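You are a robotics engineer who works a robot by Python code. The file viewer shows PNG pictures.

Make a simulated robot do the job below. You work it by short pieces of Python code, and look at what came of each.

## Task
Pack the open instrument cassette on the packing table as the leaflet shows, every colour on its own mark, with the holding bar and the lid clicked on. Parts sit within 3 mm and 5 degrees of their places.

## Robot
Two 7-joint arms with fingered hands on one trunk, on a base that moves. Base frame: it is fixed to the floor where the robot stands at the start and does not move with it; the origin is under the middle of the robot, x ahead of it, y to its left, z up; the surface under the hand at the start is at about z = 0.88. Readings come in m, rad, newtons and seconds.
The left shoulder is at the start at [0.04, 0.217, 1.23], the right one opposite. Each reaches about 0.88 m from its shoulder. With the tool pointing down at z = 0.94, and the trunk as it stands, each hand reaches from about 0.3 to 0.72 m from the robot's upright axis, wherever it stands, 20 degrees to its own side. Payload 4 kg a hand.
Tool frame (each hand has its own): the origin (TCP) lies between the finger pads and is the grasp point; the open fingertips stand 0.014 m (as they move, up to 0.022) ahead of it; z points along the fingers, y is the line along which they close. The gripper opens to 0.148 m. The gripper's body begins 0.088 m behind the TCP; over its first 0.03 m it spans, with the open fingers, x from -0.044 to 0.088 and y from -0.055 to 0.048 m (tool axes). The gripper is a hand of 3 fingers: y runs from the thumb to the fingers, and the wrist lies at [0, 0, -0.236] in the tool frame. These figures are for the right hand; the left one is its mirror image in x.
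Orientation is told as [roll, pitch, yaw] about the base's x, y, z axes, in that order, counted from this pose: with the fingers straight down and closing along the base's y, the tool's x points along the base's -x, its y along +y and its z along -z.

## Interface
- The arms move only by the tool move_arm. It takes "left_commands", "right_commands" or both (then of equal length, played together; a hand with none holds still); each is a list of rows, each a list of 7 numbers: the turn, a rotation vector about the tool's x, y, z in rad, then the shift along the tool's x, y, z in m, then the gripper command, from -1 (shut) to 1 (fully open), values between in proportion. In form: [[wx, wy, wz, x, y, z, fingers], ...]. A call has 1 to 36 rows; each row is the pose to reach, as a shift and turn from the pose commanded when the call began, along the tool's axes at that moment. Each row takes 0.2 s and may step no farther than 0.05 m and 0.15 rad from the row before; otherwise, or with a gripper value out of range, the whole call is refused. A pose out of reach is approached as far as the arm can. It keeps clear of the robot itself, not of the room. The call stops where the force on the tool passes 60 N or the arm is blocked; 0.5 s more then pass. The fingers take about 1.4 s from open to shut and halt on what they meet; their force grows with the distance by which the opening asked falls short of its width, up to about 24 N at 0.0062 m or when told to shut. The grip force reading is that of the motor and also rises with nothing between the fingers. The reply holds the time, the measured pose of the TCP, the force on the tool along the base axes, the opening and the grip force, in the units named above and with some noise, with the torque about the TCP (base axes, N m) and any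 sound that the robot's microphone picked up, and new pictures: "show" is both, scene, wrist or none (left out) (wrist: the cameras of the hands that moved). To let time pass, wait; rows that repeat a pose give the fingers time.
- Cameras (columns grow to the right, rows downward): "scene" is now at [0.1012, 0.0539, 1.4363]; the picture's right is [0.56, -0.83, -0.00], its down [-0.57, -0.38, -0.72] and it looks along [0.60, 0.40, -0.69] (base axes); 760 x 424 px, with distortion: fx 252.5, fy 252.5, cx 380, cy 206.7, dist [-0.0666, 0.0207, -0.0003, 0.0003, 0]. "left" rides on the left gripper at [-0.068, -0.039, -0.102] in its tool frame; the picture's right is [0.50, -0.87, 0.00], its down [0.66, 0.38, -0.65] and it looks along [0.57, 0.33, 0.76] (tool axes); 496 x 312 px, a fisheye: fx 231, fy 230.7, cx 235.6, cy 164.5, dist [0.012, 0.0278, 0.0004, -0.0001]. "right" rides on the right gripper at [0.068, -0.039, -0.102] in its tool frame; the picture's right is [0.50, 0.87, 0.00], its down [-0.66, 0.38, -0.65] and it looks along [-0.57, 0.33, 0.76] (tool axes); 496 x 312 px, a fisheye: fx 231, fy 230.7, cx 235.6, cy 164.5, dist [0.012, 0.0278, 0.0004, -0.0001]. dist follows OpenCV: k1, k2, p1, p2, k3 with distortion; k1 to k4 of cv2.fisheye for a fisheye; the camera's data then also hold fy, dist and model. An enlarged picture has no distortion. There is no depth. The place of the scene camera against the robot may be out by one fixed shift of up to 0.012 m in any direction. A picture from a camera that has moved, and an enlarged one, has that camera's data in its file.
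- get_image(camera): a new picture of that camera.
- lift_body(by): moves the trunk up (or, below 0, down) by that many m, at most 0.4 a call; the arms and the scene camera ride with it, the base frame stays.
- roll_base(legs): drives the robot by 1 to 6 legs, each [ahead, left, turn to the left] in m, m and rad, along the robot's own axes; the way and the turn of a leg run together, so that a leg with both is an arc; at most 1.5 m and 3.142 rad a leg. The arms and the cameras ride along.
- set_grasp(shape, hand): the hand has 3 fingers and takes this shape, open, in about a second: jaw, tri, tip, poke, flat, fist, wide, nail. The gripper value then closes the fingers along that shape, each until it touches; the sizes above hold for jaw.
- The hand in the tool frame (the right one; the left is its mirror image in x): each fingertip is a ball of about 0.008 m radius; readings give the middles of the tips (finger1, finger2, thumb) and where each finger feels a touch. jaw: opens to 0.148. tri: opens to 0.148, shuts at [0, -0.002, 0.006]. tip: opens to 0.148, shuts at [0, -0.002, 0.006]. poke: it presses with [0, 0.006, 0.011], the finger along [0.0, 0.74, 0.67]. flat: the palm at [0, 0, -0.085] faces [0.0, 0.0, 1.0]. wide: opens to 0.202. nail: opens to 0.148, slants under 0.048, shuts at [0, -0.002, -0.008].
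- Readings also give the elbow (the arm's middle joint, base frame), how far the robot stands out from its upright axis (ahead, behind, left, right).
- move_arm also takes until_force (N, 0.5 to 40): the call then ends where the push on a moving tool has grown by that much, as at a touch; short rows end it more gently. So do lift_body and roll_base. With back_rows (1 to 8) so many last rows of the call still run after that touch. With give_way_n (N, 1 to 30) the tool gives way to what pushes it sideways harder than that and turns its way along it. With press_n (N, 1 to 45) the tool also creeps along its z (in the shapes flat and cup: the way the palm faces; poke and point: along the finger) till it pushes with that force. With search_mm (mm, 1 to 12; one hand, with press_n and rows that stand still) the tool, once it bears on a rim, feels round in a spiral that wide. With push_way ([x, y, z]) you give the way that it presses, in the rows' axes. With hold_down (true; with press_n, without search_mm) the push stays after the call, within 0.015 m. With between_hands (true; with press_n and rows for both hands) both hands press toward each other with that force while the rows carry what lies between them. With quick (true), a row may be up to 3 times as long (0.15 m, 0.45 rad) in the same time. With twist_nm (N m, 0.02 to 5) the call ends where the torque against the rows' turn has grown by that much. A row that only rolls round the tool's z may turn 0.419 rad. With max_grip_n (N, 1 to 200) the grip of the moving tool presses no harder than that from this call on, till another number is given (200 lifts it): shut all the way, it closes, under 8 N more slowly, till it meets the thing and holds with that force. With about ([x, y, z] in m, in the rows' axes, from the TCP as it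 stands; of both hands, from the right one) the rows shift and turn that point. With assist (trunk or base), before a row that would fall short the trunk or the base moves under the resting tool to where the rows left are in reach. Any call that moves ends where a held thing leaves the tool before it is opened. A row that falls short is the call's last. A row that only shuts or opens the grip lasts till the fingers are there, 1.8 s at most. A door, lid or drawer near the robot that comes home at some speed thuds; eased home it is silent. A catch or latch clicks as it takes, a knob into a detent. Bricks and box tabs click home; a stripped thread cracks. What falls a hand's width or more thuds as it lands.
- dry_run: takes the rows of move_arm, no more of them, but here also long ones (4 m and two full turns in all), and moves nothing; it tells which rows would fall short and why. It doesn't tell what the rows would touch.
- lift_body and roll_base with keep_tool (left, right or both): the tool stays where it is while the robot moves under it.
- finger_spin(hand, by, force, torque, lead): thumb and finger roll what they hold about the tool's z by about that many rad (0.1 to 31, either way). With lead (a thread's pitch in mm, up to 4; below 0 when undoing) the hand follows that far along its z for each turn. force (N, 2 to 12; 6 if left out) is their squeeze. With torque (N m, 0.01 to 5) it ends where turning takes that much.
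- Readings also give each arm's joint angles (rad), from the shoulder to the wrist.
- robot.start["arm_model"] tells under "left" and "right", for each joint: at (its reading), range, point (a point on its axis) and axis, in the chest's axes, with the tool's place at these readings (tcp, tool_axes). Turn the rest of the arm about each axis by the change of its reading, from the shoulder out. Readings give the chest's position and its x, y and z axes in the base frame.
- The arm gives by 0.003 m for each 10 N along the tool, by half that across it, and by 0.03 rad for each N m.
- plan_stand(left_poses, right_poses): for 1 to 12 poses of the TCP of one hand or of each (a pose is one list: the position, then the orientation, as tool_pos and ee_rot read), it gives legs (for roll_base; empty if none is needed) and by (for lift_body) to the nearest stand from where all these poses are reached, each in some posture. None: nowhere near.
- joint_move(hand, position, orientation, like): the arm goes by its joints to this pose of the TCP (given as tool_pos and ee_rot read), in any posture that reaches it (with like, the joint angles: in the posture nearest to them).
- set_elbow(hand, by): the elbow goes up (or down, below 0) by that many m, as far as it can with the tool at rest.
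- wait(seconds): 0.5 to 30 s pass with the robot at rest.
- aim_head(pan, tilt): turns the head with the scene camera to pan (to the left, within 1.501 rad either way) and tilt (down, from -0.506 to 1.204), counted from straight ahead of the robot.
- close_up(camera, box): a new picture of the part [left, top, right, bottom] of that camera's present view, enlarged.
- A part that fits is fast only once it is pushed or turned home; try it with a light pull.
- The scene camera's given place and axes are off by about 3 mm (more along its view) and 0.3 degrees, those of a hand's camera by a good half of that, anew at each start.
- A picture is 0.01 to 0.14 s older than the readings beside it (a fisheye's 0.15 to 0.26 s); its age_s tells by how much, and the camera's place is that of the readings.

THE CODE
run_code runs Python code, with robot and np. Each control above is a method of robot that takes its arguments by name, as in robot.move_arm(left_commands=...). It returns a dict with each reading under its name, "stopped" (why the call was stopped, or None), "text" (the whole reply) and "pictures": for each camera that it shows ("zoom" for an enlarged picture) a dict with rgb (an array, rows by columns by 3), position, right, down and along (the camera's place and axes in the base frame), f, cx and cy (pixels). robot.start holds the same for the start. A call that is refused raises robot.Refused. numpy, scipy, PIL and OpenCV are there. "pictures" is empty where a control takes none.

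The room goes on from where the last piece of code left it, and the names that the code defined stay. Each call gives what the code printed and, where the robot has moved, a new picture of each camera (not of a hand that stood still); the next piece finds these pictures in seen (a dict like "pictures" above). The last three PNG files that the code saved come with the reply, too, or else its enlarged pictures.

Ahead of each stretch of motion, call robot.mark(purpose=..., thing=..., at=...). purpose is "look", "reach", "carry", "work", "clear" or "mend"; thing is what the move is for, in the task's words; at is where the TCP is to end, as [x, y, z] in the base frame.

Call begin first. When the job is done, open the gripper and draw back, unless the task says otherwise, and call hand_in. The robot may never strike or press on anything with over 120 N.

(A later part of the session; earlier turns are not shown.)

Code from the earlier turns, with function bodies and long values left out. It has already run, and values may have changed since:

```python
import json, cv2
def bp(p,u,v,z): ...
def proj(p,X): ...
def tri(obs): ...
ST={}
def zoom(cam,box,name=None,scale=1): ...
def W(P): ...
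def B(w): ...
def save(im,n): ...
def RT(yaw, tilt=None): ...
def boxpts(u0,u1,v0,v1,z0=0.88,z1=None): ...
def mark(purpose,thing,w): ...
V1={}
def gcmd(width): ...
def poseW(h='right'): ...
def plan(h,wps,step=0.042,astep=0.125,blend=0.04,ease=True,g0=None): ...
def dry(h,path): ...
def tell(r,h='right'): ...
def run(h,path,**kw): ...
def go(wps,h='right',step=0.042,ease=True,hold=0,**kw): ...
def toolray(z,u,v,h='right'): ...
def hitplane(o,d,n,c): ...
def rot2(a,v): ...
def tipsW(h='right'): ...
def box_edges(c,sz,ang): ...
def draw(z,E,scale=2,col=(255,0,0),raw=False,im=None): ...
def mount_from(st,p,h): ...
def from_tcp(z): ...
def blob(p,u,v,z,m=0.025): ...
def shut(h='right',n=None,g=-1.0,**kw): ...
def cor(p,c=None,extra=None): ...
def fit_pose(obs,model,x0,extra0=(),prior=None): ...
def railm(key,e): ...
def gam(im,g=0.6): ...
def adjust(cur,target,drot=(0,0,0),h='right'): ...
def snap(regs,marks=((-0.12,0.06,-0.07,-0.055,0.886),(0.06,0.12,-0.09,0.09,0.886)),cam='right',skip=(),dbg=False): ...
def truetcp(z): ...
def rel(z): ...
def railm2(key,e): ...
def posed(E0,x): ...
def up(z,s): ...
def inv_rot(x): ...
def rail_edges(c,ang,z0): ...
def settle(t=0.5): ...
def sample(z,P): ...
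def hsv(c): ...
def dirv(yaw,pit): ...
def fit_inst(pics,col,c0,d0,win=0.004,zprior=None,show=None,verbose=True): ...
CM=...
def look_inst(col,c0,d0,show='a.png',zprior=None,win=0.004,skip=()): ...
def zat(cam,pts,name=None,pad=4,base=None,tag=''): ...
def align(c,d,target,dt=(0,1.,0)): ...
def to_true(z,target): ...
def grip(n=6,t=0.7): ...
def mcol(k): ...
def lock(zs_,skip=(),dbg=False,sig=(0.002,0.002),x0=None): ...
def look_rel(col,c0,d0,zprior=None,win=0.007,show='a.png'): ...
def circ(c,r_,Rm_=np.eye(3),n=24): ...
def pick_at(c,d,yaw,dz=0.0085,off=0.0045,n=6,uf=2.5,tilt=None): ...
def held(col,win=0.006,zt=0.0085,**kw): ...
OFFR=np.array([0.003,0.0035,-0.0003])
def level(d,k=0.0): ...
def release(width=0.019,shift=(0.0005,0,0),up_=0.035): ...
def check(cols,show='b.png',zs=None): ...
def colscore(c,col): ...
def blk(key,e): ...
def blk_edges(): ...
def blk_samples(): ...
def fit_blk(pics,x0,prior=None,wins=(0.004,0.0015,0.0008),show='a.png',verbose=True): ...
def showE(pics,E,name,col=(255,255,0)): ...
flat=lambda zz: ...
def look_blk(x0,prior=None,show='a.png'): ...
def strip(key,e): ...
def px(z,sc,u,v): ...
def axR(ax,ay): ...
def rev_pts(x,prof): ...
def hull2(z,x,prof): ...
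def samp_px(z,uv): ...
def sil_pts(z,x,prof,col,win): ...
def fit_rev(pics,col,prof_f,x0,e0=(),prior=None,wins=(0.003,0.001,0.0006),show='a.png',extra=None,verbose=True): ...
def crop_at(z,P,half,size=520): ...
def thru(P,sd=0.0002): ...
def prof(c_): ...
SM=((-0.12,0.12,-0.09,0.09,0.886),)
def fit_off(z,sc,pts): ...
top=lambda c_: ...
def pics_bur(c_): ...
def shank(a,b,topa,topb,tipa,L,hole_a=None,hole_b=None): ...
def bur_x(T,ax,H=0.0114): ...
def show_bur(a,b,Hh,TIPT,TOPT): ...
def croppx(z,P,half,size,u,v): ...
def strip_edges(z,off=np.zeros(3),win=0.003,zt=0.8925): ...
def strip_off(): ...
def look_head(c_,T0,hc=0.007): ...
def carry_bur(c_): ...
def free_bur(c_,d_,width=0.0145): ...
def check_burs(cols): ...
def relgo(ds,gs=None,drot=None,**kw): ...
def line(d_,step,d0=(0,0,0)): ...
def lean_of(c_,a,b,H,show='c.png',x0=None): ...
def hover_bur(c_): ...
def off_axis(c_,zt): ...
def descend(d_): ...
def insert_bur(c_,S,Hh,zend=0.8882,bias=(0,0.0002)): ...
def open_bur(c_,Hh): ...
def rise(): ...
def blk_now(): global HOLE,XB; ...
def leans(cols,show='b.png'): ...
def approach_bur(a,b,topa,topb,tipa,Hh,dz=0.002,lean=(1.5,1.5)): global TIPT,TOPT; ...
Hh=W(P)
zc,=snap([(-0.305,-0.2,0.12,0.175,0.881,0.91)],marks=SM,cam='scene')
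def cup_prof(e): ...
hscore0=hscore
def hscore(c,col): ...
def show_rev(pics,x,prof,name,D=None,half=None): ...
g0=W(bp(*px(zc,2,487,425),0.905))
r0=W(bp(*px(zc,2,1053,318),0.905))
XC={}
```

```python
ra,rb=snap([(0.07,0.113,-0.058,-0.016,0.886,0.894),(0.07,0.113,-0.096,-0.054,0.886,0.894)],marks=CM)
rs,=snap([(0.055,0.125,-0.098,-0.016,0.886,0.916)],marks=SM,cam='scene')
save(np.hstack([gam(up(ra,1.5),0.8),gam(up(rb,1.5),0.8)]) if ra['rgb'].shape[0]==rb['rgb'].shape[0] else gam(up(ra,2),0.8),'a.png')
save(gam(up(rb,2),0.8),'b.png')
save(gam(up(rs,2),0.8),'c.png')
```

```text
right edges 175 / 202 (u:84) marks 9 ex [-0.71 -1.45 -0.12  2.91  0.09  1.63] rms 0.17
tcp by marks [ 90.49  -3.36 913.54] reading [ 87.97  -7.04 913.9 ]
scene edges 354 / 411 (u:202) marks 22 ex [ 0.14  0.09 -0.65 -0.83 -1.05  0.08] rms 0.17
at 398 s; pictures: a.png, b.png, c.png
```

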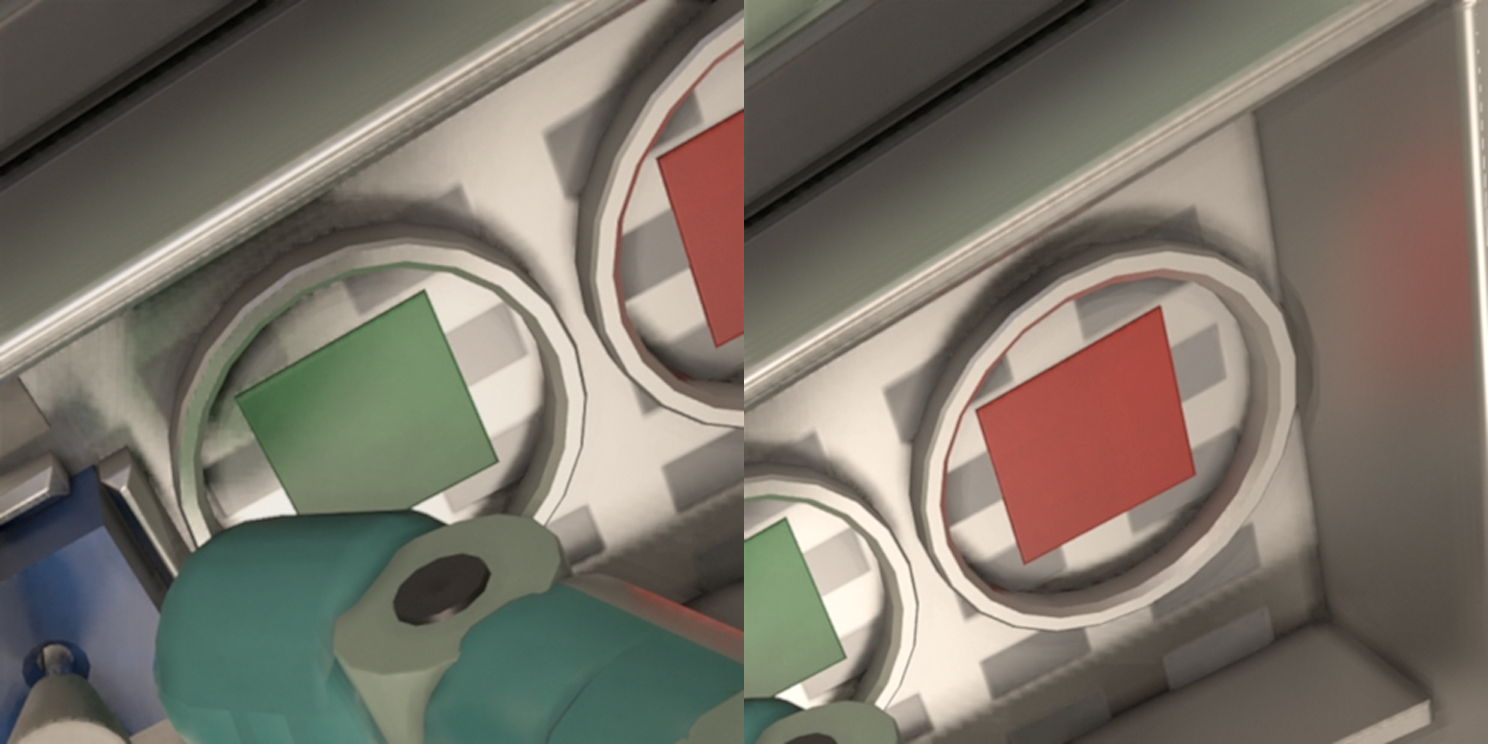

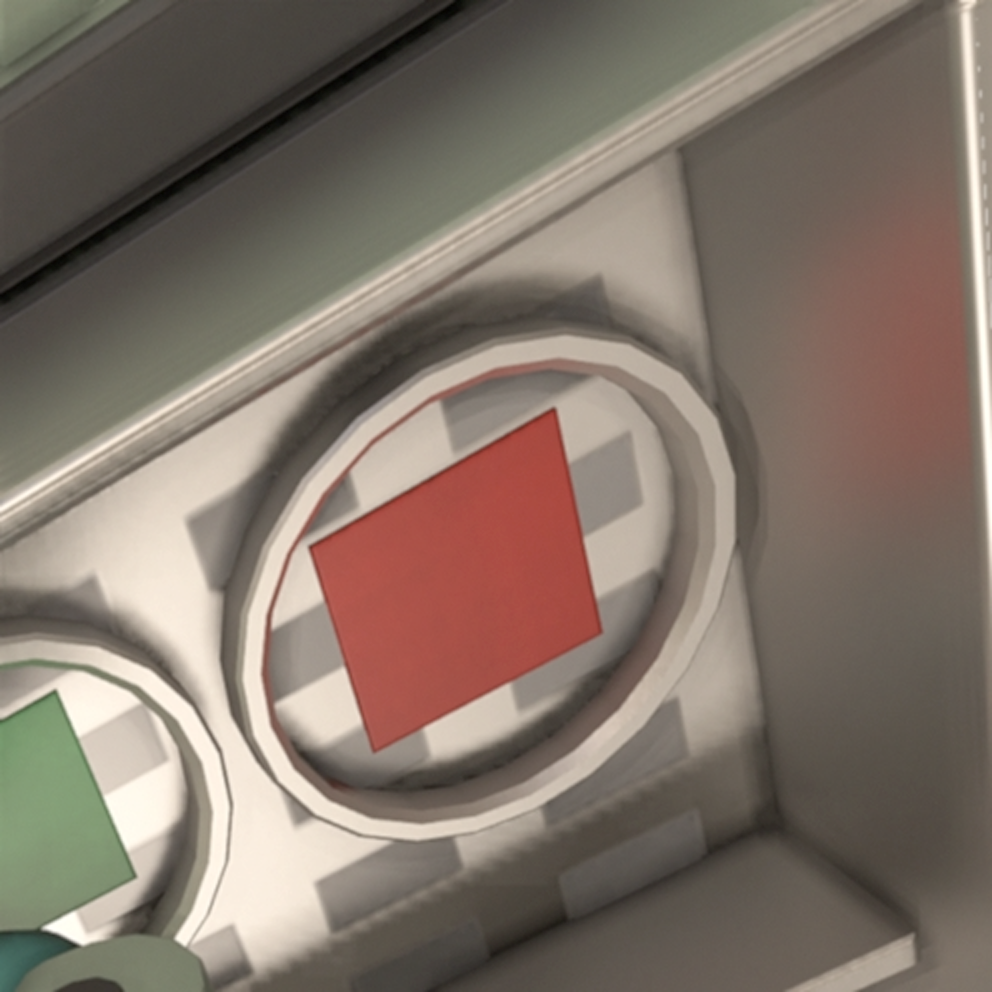

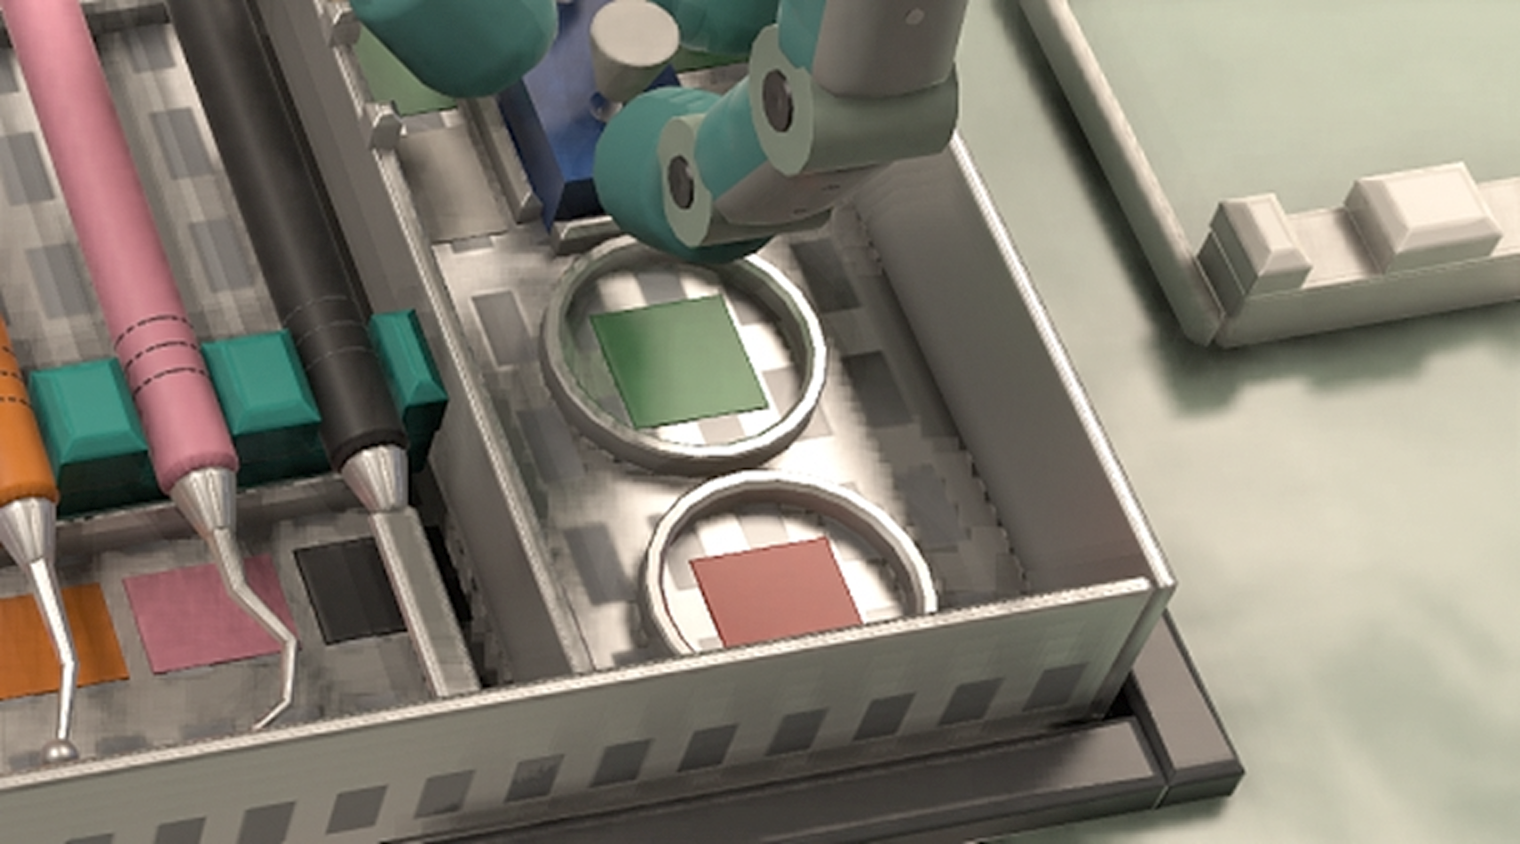

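```python
Z0=0.8863
mr=[W(bp(*px(rb,2,*p),Z0)) for p in [(310,546),(556,408),(602,632),(374,752)]];print(np.round(np.array(mr)*1000,2),np.mean(mr,0))
mg=[W(bp(*px(ra,1.5,*p),Z0)) for p in [(235,398),(425,290),(498,461)]];print(np.round(np.array(mg)*1000,2),(mg[0]+mg[2])/2)
RING={'rcup':np.mean(mr,0),'gcup':(mg[0]+mg[2])/2}
E=[]
for c_ in RING:
    c=RING[c_];E+=circ(c,0.0155,n=40)+circ(c+[0,0,0.004],0.0168,n=40)
save(draw(rb,E,2,col=(0,255,255)),'a.png');save(draw(rs,E,2,col=(0,255,255)),'b.png')
# cup recess
E=[]
for c_ in XC:
    x=XC[c_];top=x[:3]+[0,0,x[6]];E+=circ(top,0.012,n=40)+circ(top-[0,0,0.012],0.012,n=40)
save(draw(zc,E,2,col=(0,255,255)),'c.png')
print(W(bp(*px(rb,2,682,150),0.8862)),W(bp(*px(rb,2,775,825),0.8862)))
```

```text
[[100.3  -66.21 886.3 ]
 [100.18 -84.19 886.3 ]
 [ 82.26 -84.13 886.3 ]
 [ 82.27 -66.18 886.3 ]] [ 0.0913 -0.0752  0.8863]
[[100.31 -28.07 886.3 ]
 [100.31 -46.   886.3 ]
 [ 82.38 -45.93 886.3 ]] [ 0.0913 -0.037   0.8863]
[ 0.1115 -0.0946  0.8862] [ 0.0579 -0.094   0.8862]
at 398 s; pictures: a.png, b.png, c.png
```

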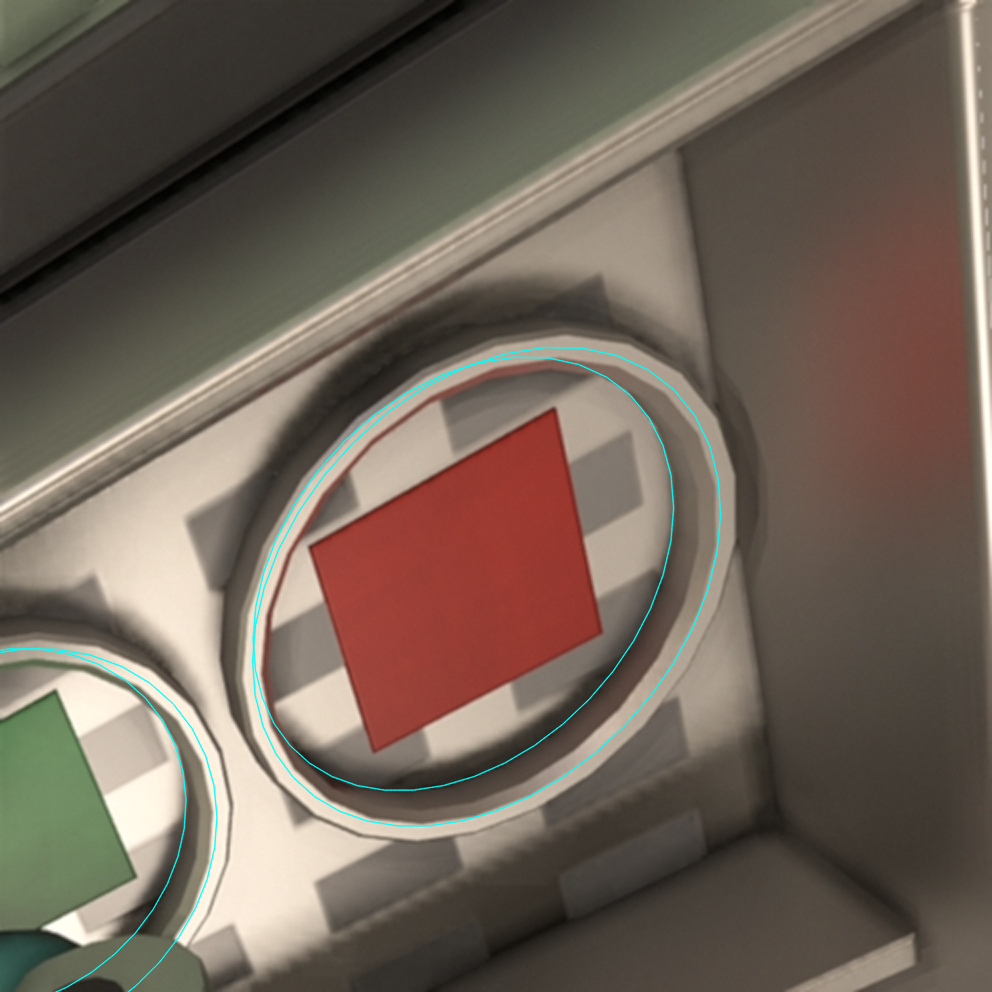

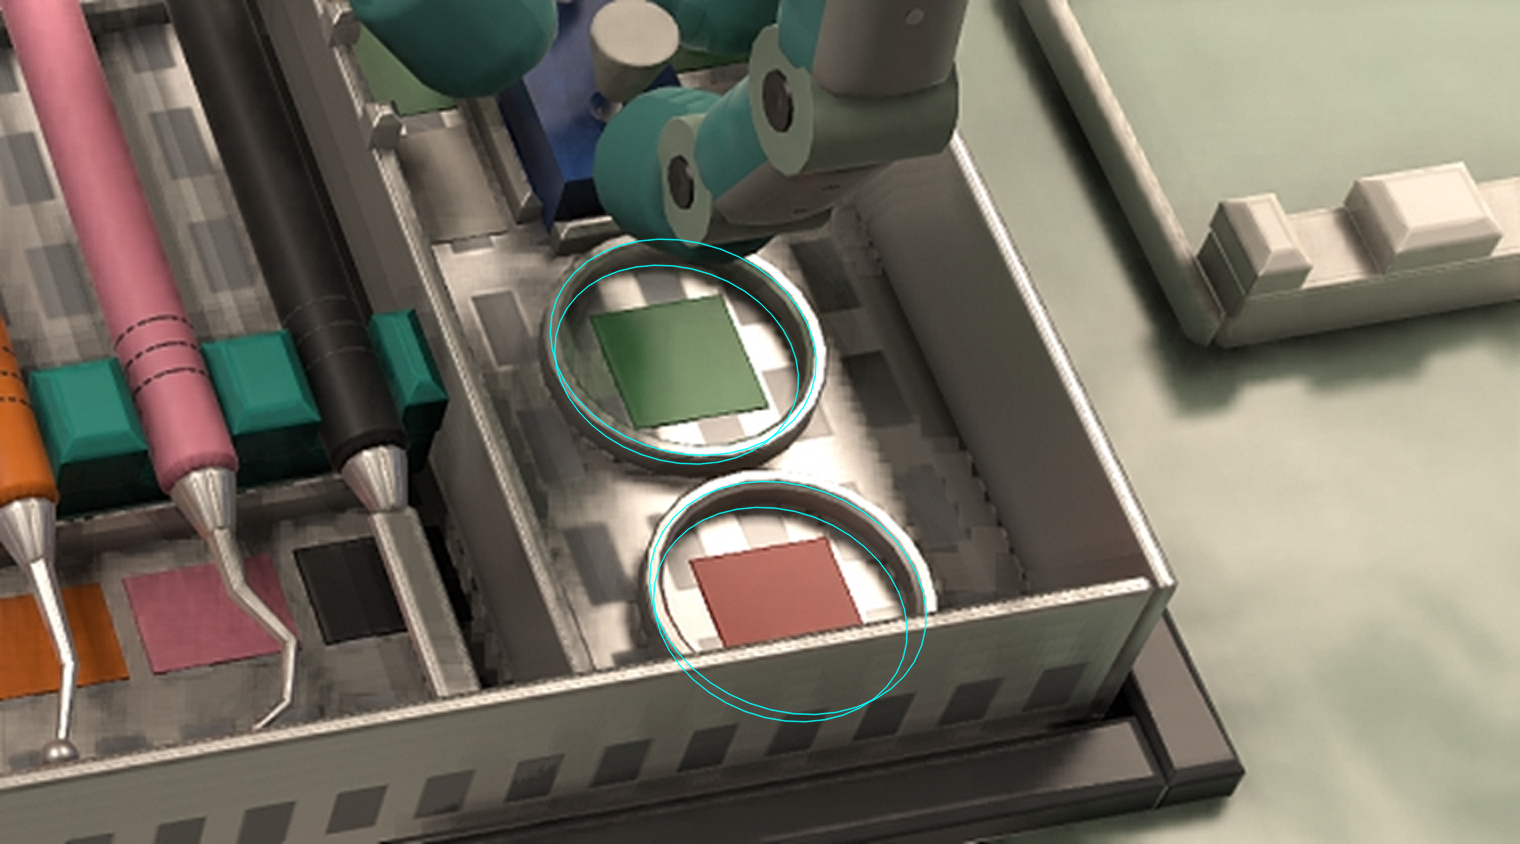

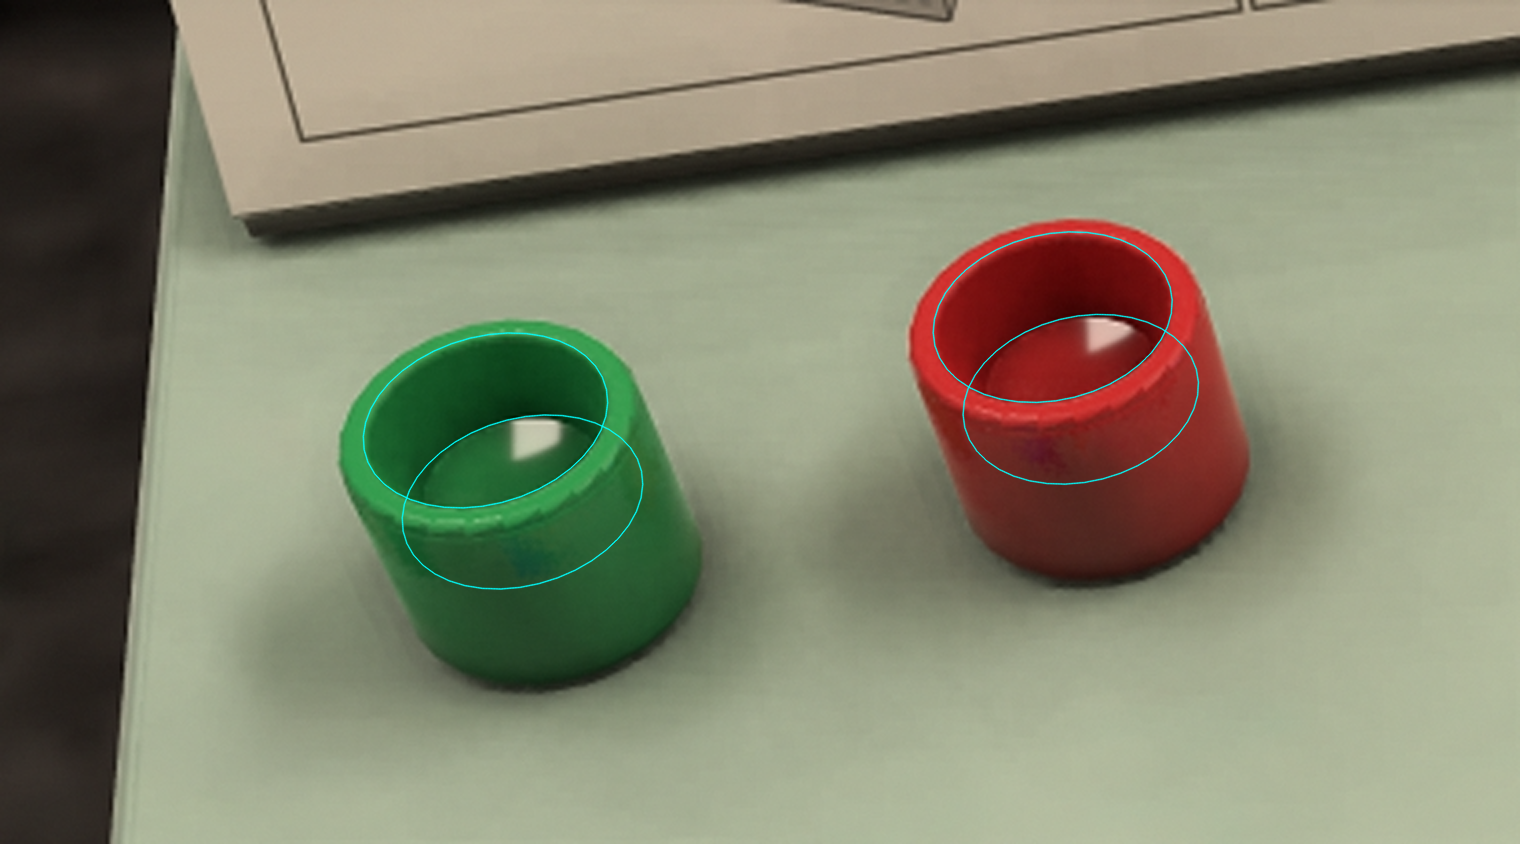

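```python
def dvec(yaw): return -np.array([np.cos(np.radians(yaw)),np.sin(np.radians(yaw)),0])
for c_,yaw in [('rcup',0),('rcup',-30),('gcup',0),('gcup',30),('gcup',60)]:
    t=np.r_[XC[c_][:2],0.908]+0.0153*dvec(yaw)-OFFR
    path=plan('right',[(poseW()[0]+[0,0,0.05],None,None),(t+[0,0,0.05],RT(yaw),None),(t,None,None)])
    print(c_,yaw,np.round(t,4));dry('right',path)
print(ST['right_fingertips'],ST['right_tool_pos'])
print([k for k in ST])
```

```text
rcup 0 [-0.2405  0.1455  0.9083]
14 rows; every row is in reach
right 
rcup -30 [-0.2384  0.1531  0.9083]
14 rows; every row is in reach
right 
gcup 0 [-0.2968  0.1421  0.9083]
15 rows; every row is in reach
right 
gcup 30 [-0.2948  0.1345  0.9083]
15 rows; every row is in reach
right 
gcup 60 [-0.2892  0.1289  0.9083]
14 rows; every row is in reach
right 
[[0.0137, 0.0076, 0.0067], [-0.0154, 0.0083, 0.0063], [0.0003, -0.0171, 0.0064]] [0.7833, 0.3635, 0.9139]
['stopped', 'time_s', 'left_tool_pos', 'left_ee_rot', 'left_wrist_force', 'left_wrist_torque', 'left_width', 'left_finger_force', 'left_shape', 'left_fingertips', 'left_joint angles', 'left_elbow', 'right_tool_pos', 'right_ee_rot', 'right_wrist_force', 'right_wrist_torque', 'right_width', 'right_finger_force', 'right_shape', 'right_fingertips', 'right_joint angles', 'right_elbow', 'trunk travel left (down, up)', 'robot x, y, heading', 'stands out', 'chest position', 'chest axes', 'head pan, tilt', 'arm_model', 'cut short', "right joints allow a turn about the tool's z of", 'left_mean force', 'right_mean force', 'right_touch', 'stopped in row 10 (right hand)', 'stopped in row 8 (right hand)', 'stopped in row 5 (right hand)', 'stopped in row 9 (right hand)', 'stopped in row 7 (right hand)', 'stopped in row 6 (right hand)', 'stopped in row 3 (right hand)']
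at 398 s; pictures: scene
```

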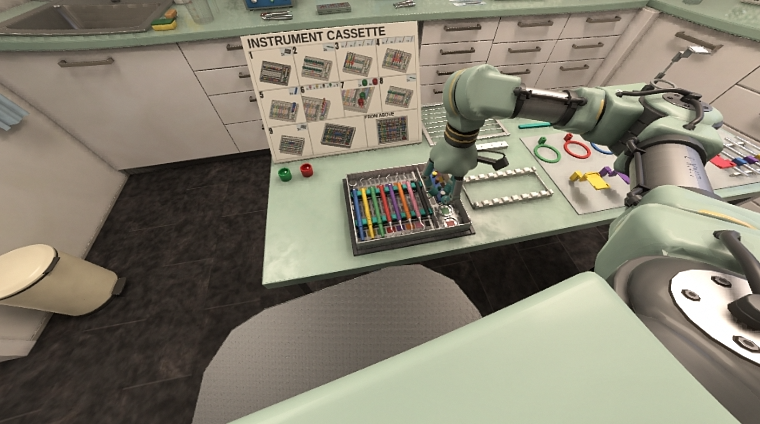

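```python
rise();settle()
a,b=leans(['pink','yellow','brown','green','white'])
```

```text
t=400.0 stop=None W=[ 93.6  -1.4 948.6] rpy=[ 2.92  1.95 30.08] F=[-0.8 -0.1 -0.9] T=[0.02 0.04 0.  ] w=0.0180 gf=0.1
   | right joints allow a turn about the tool's z of: [3.491, -3.316]
right edges 177 / 202 (u:91) marks 14 ex [-2.36 -1.03  0.69  0.08  3.69  1.3 ] rms 0.17
tcp by marks [ 97.02   1.11 948.51] reading [ 93.66  -1.33 948.7 ]
scene edges 384 / 444 (u:220) marks 21 ex [-0.18  0.04 -0.66 -0.88 -0.61  0.11] rms 0.16
block [ 91.67  37.98 886.  ] [ 0.    0.   -0.06] sd [0.07 0.13 0.14] [0.03 0.03 0.12] n [22, 107] med 0.09
right edges 178 / 203 (u:92) marks 14 ex [-2.55 -1.01  0.69  0.12  4.52  1.67] rms 0.17
tcp by marks [ 97.05   1.18 948.51] reading [ 93.66  -1.33 948.7 ]
scene edges 391 / 453 (u:224) marks 21 ex [-0.26  0.03 -0.66 -0.91 -0.49  0.03] rms 0.17
pink base [ 91.71  79.98 902.9 ] lean(u,v) [ 0. -0.] e [] sd [1.04 1.04 0.3 ] [5.6 5.6] n [0, 0] med 0.00
   top minus hole [ 0.   0.  16.3]
yellow base [ 91.69  58.98 902.9 ] lean(u,v) [ 0. -0.] e [] sd [1.04 1.04 0.3 ] [5.6 5.6] n [0, 0] med 0.00
   top minus hole [ 0.   0.  16.3]
brown base [ 91.67  37.98 902.9 ] lean(u,v) [ 0. -0.] e [] sd [1.04 1.04 0.3 ] [5.6 5.6] n [0, 0] med 0.00
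   top minus hole [ 0.   0.  16.3]
green base [ 91.14  16.4  902.65] lean(u,v) [-2.3 -2.9] e [] sd [0.15 0.22 0.39] [1.2 1. ] n [0, 70] med 0.15
   top minus hole [-0.97 -1.17 16.03]
at 400 s; pictures: scene, right, a.png, b.png
```

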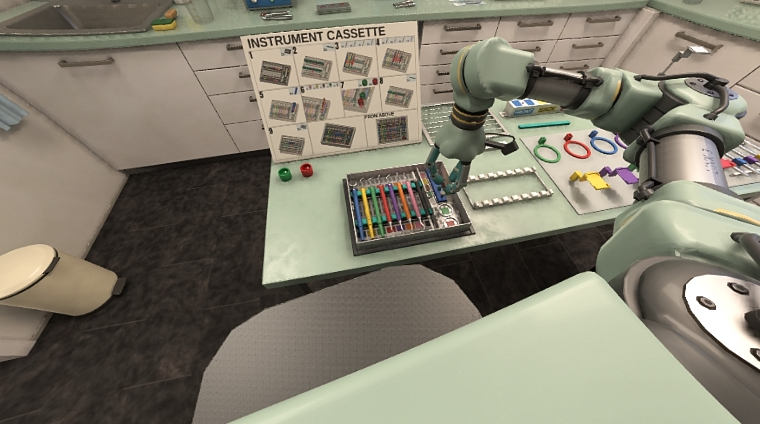

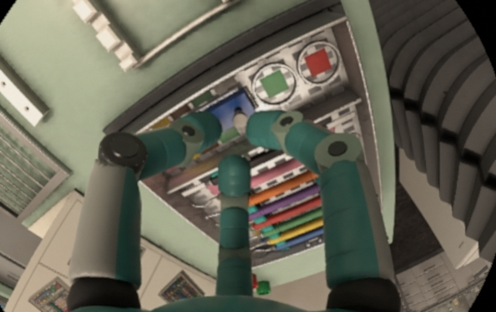

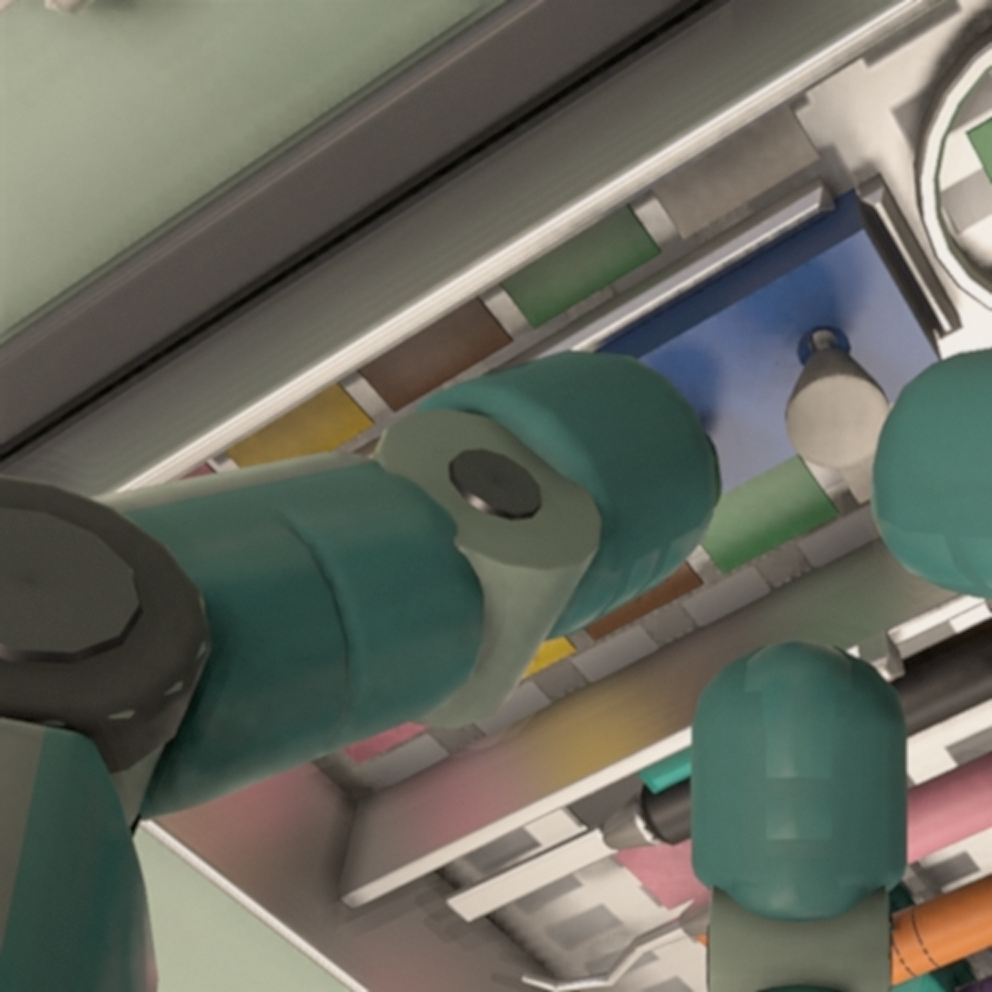

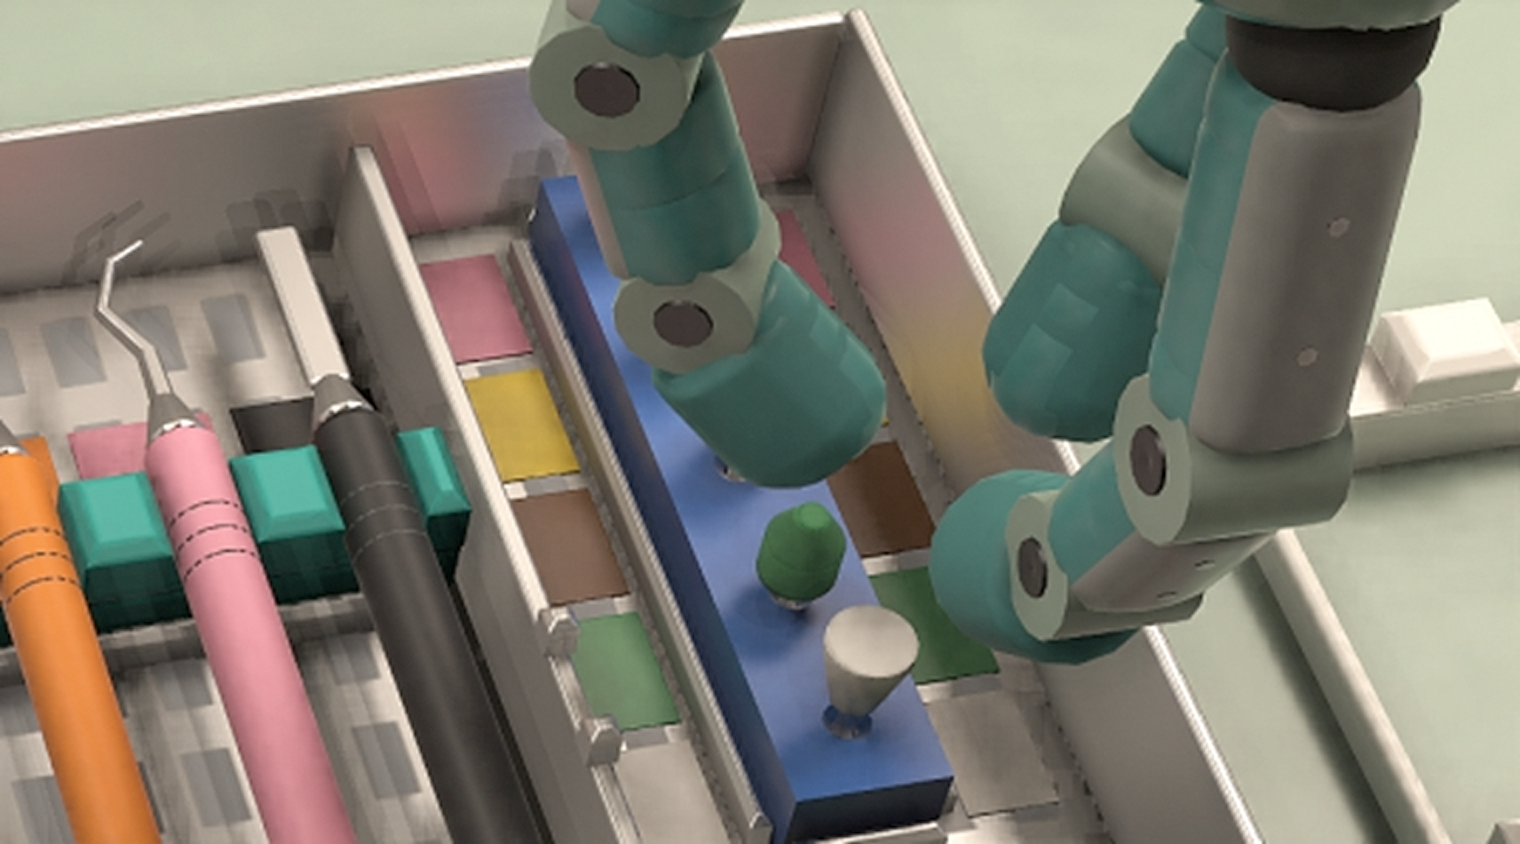

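```python
X,e=tri([px(a,2,838,418),px(b,2,871,642)]);print('white top',np.round((W(X)-Hh)*1000,2),e)
c_='rcup';yaw=0
T0=np.r_[XC[c_][:2],0.908]+0.0153*dvec(yaw)-OFFR
mark('reach','red cup',T0)
r=go([([0.06,0.01,0.965],None,None),(T0+[0.03,-0.02,0.05],RT(yaw),gcmd(0.0136)),(T0+[0,0,0.024],None,None,0.02)]);settle()
print(ST['right_fingertips'])
def cup_pics(c_,x=None,cams=('right','scene'),lockit=False):
    x=XC[c_] if x is None else x
    reg=(x[0]-0.024,x[0]+0.024,x[1]-0.024,x[1]+0.024,x[2],x[2]+0.026)
    out=[]
    for cam in cams:
        if cam=='right' and not lockit: out.append(rel(zat('right',boxpts(*reg))))
        else: out+=snap([reg],marks=CM if cam=='right' else SM,cam=cam)
    return out
a,b=cup_pics(c_)
save(gam(up(a,2),0.8),'a.png');save(gam(up(b,2),0.8),'b.png')
```

```text
white top [-0.22 -0.2  15.18] [0.0001, 0.0001]
t=403.5 stop=None W=[-241.8  144.2  934.9] rpy=[ 0.34 -0.06  0.23] F=[-0.4 -0.3  1.1] T=[ 0.03 -0.01 -0.02] w=0.0140 gf=0.0
   | right joints allow a turn about the tool's z of: [3.316, -3.491]
[[0.0123, 0.0087, 0.0061], [-0.0128, 0.0067, 0.006], [-0.0002, -0.0154, 0.0062]]
scene edges 386 / 482 (u:218) marks 22 ex [-0.02 -0.14 -0.78 -1.3  -0.71 -0.27] rms 0.17
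at 404 s; pictures: scene, right, a.png, b.png
```

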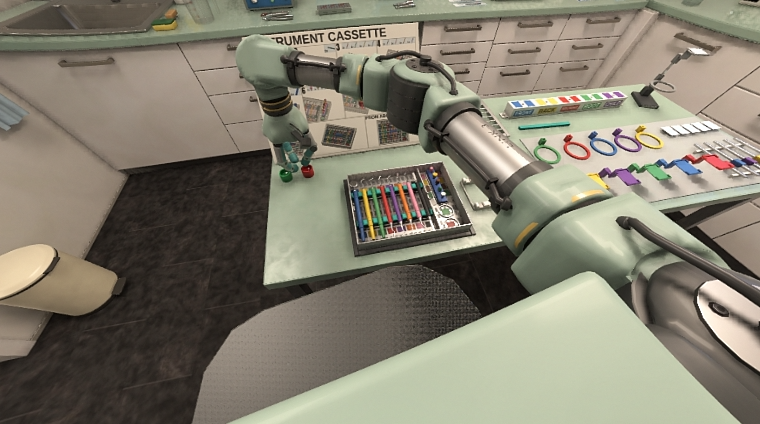

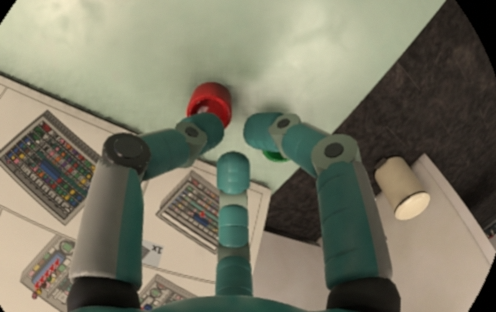

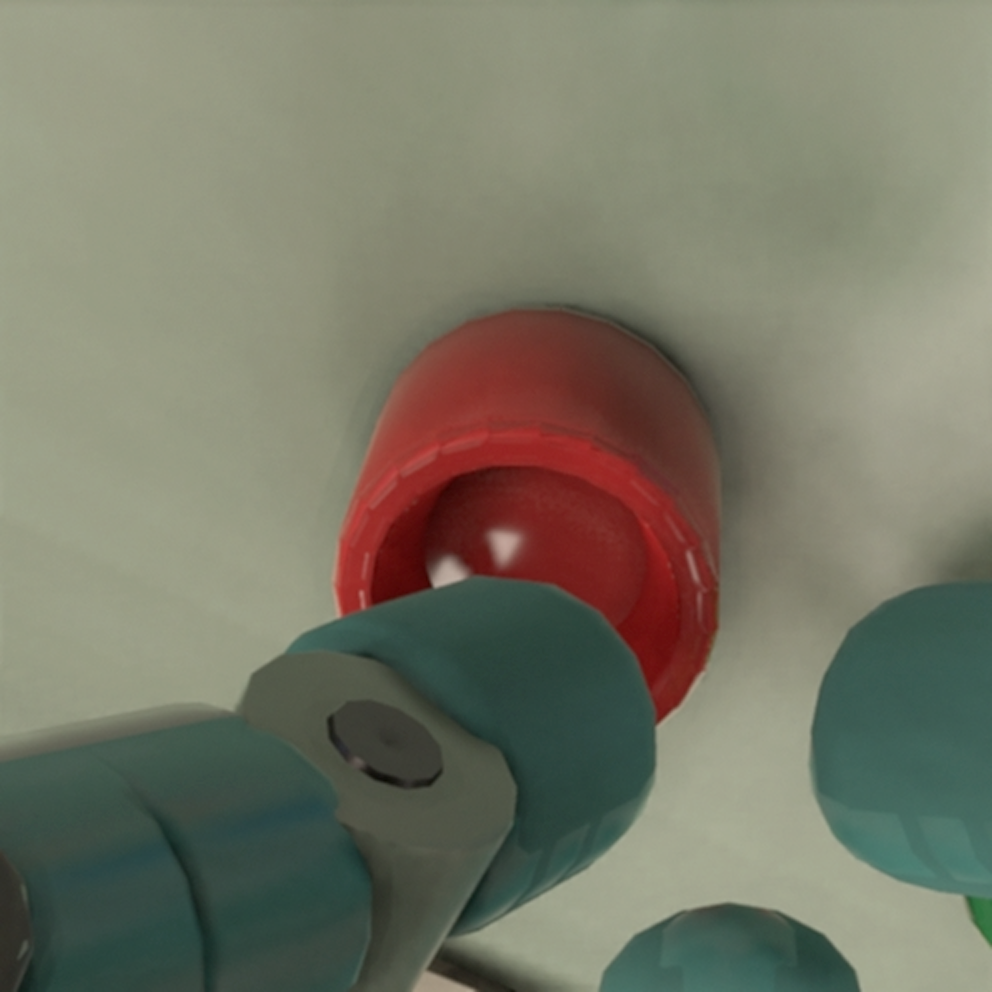

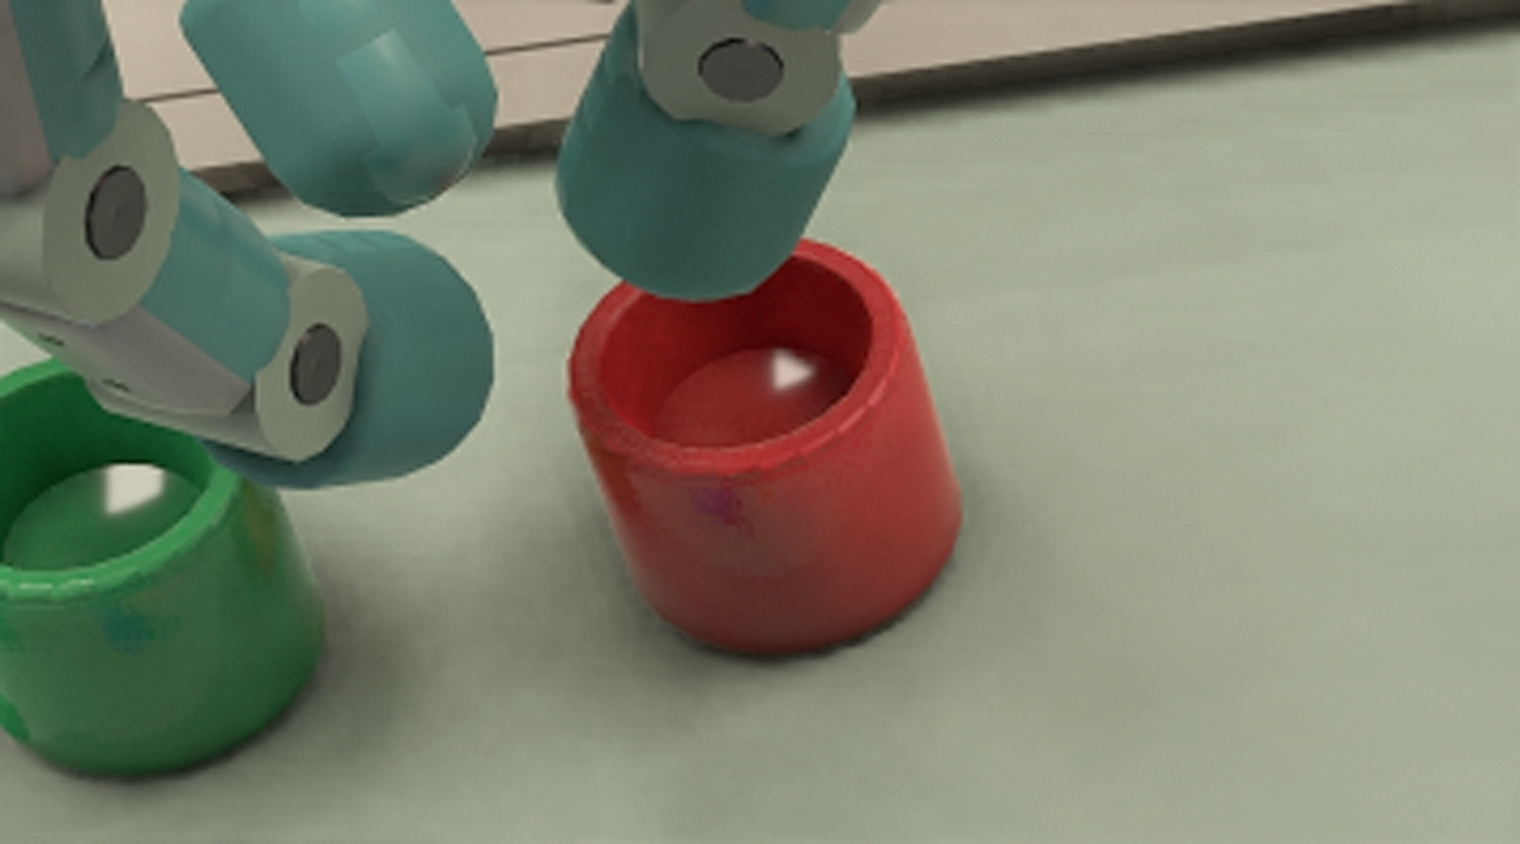

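```python
fixd=lambda x:[x[3]/0.005,x[4]/0.005,(x[5]-0.015)/0.0001,(x[6]-0.024)/0.0002]
x=fit_rev([a],c_,cup_prof,np.r_[XC[c_][:3]-OFFR,0,0],(0.015,0.024),prior=fixd,wins=(0.005,0.003,0.001,0.0006),show='a.png')
xs=fit_rev([b],c_,cup_prof,np.r_[XC[c_][:2],0.881,0,0],(0.015,0.024),prior=lambda x:fixd(x)+[(x[2]-0.881)/0.0002],show=None)
tw,Rw=truetcp(a);print('tcp (rel)',tw)
tips=np.array([W(B(tw)+Rw@np.array(t)) for t in ST['right_fingertips']]);print(np.round((tips-x[:3])*1000,1))
zf=rel(zoom2:=zat('right',tips.mean(0)+np.array([[s1*0.03,s2*0.03,s3] for s1 in(-1,1) for s2 in(-1,1) for s3 in (-0.008,0.012)])))
E=[]
q=cor(zf)
im=up(zf,2)
for t in tips:
    uv=(proj(q,B(t))[0]+.5)*2-.5;d=(B(t)-q['position'])@q['along'];cv2.circle(im,tuple(int(v) for v in uv),int(0.008/d*zf['f']*2),(255,255,0),1)
save(im,'b.png')
```

```text
rcup base [-226.37  148.24  880.24] lean(u,v) [-0.3 -0.5] e [15.03 23.86] sd [0.16 0.47 1.04] [0.6 0.3] n [49] med 0.56
rcup base [-222.48  149.8   880.98] lean(u,v) [ 0. -0.] e [14.75 23.76] sd [0.1  0.27 0.2 ] [0.3 0.3] n [61] med 0.26
tcp (rel) [-0.2422  0.1441  0.9345]
[[-24.5 -16.5  48.2]
 [-22.6   8.6  48.3]
 [ -0.5  -3.9  48. ]]
at 404 s; pictures: a.png, b.png
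```

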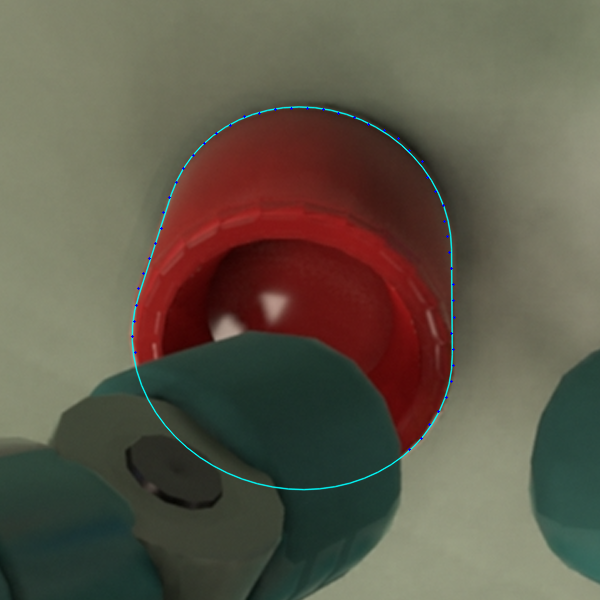

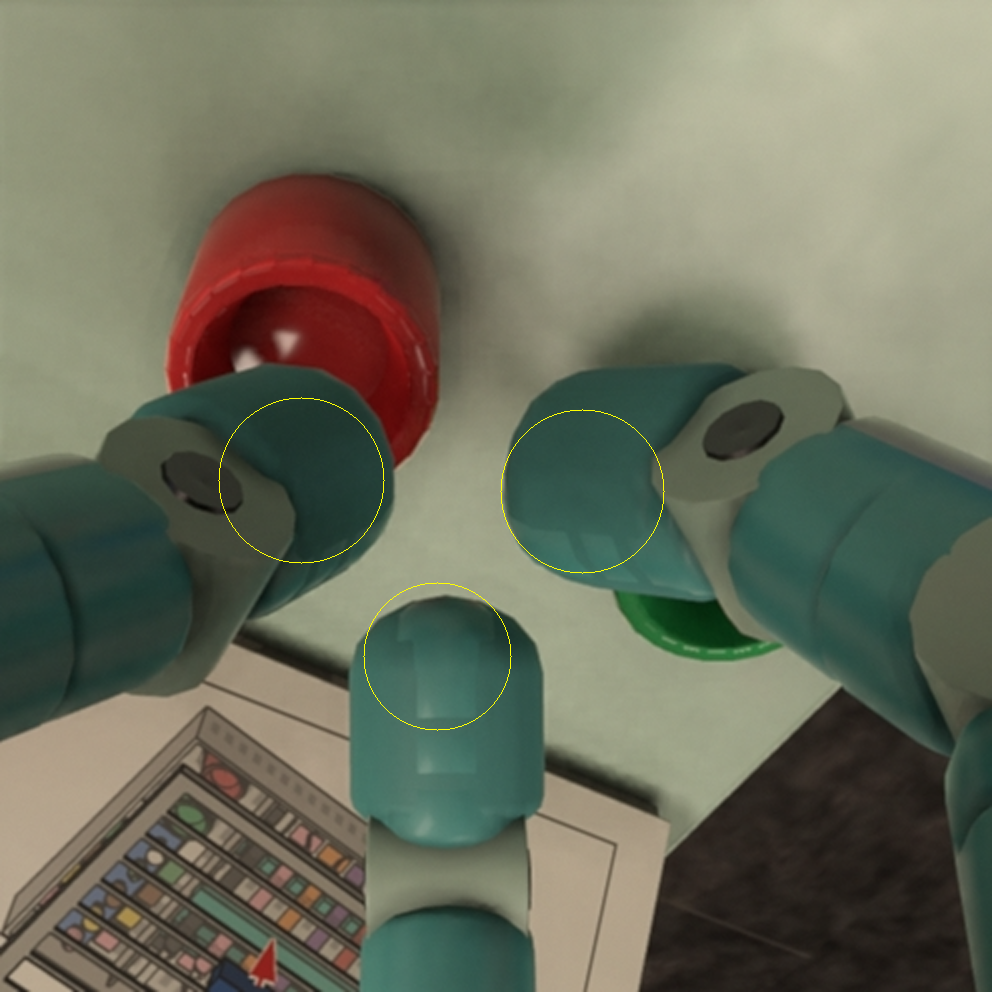

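```python
dxy=np.array([0.0006,0.0037,0]);m=dxy+[0,0,-0.011]
r=relgo([dxy*0.6+[0,0,-0.005],m]+line(dxy+[0,0,-0.0275],0.003,m),until_force=2.0);settle();tell(ST)
print(r['text'][:600])
a,b=cup_pics(c_)
save(gam(up(a,2),0.8),'a.png');save(gam(up(b,2),0.8),'b.png')
```

```text
t=406.9 stop=None W=[-240.1  147.3  907.6] rpy=[ 0.34 -0.06  0.23] F=[ 0.4 -0.9 -1.1] T=[-0.01  0.    0.01] w=0.0141 gf=0.0
   | right joints allow a turn about the tool's z of: [3.316, -3.316]
t=407.5 stop=None W=[-240.5  147.5  907.2] rpy=[ 0.34 -0.06  0.23] F=[ 0.3 -0.2  0.6] T=[ 0.02 -0.01  0.02] w=0.0141 gf=0.1
Traceback (most recent call last):
  File "code188", line 2, in <module>
    r=relgo([dxy*0.6+[0,0,-0.005],m]+line(dxy+[0,0,-0.0275],0.003,m),until_force=2.0);settle();tell(ST)
                                                                                               ~~~~^^^^
  File "code23", line 35, in tell
    for l in r['text'].splitlines():
             ~^^^^^^^^
KeyError: 'text'
at 408 s; pictures: scene, right
```

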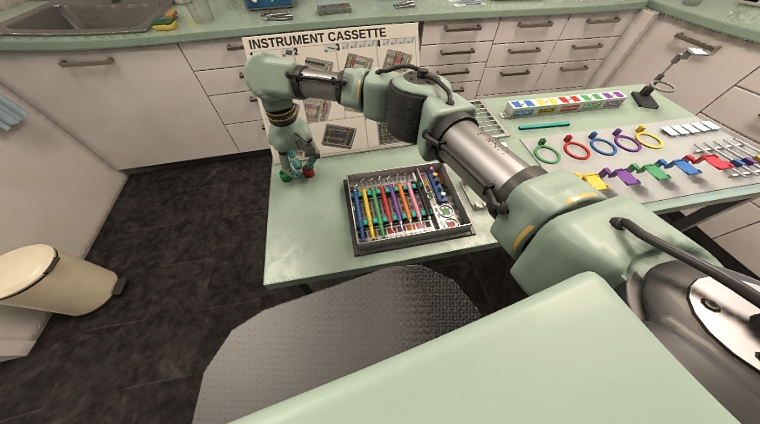

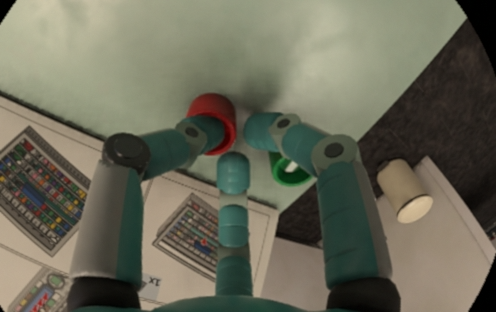

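```python
print(ST['right_mean force'],ST.get('right_touch'),ST['right_fingertips'])
a,b=cup_pics(c_)
save(gam(up(a,2),0.8),'a.png');save(gam(up(b,2),0.8),'b.png')
x=fit_rev([a],c_,cup_prof,x[:5],(0.015,0.024),prior=fixd,show=None)
```

```text
[0.04, -0.12, 0.4] [None, None, [0.0007, -0.0156, 0.0147]] [[0.0123, 0.0087, 0.0061], [-0.0128, 0.0067, 0.006], [-0.0002, -0.0154, 0.0062]]
scene edges 386 / 486 (u:221) marks 22 ex [-0.02  0.01 -0.74 -0.96 -0.79 -0.19] rms 0.16
rcup base [-225.49  147.63  880.43] lean(u,v) [-0.3 -0.2] e [15.03 23.92] sd [0.15 0.42 0.78] [0.3 0.3] n [51] med 0.31
at 408 s; pictures: a.png, b.png
```

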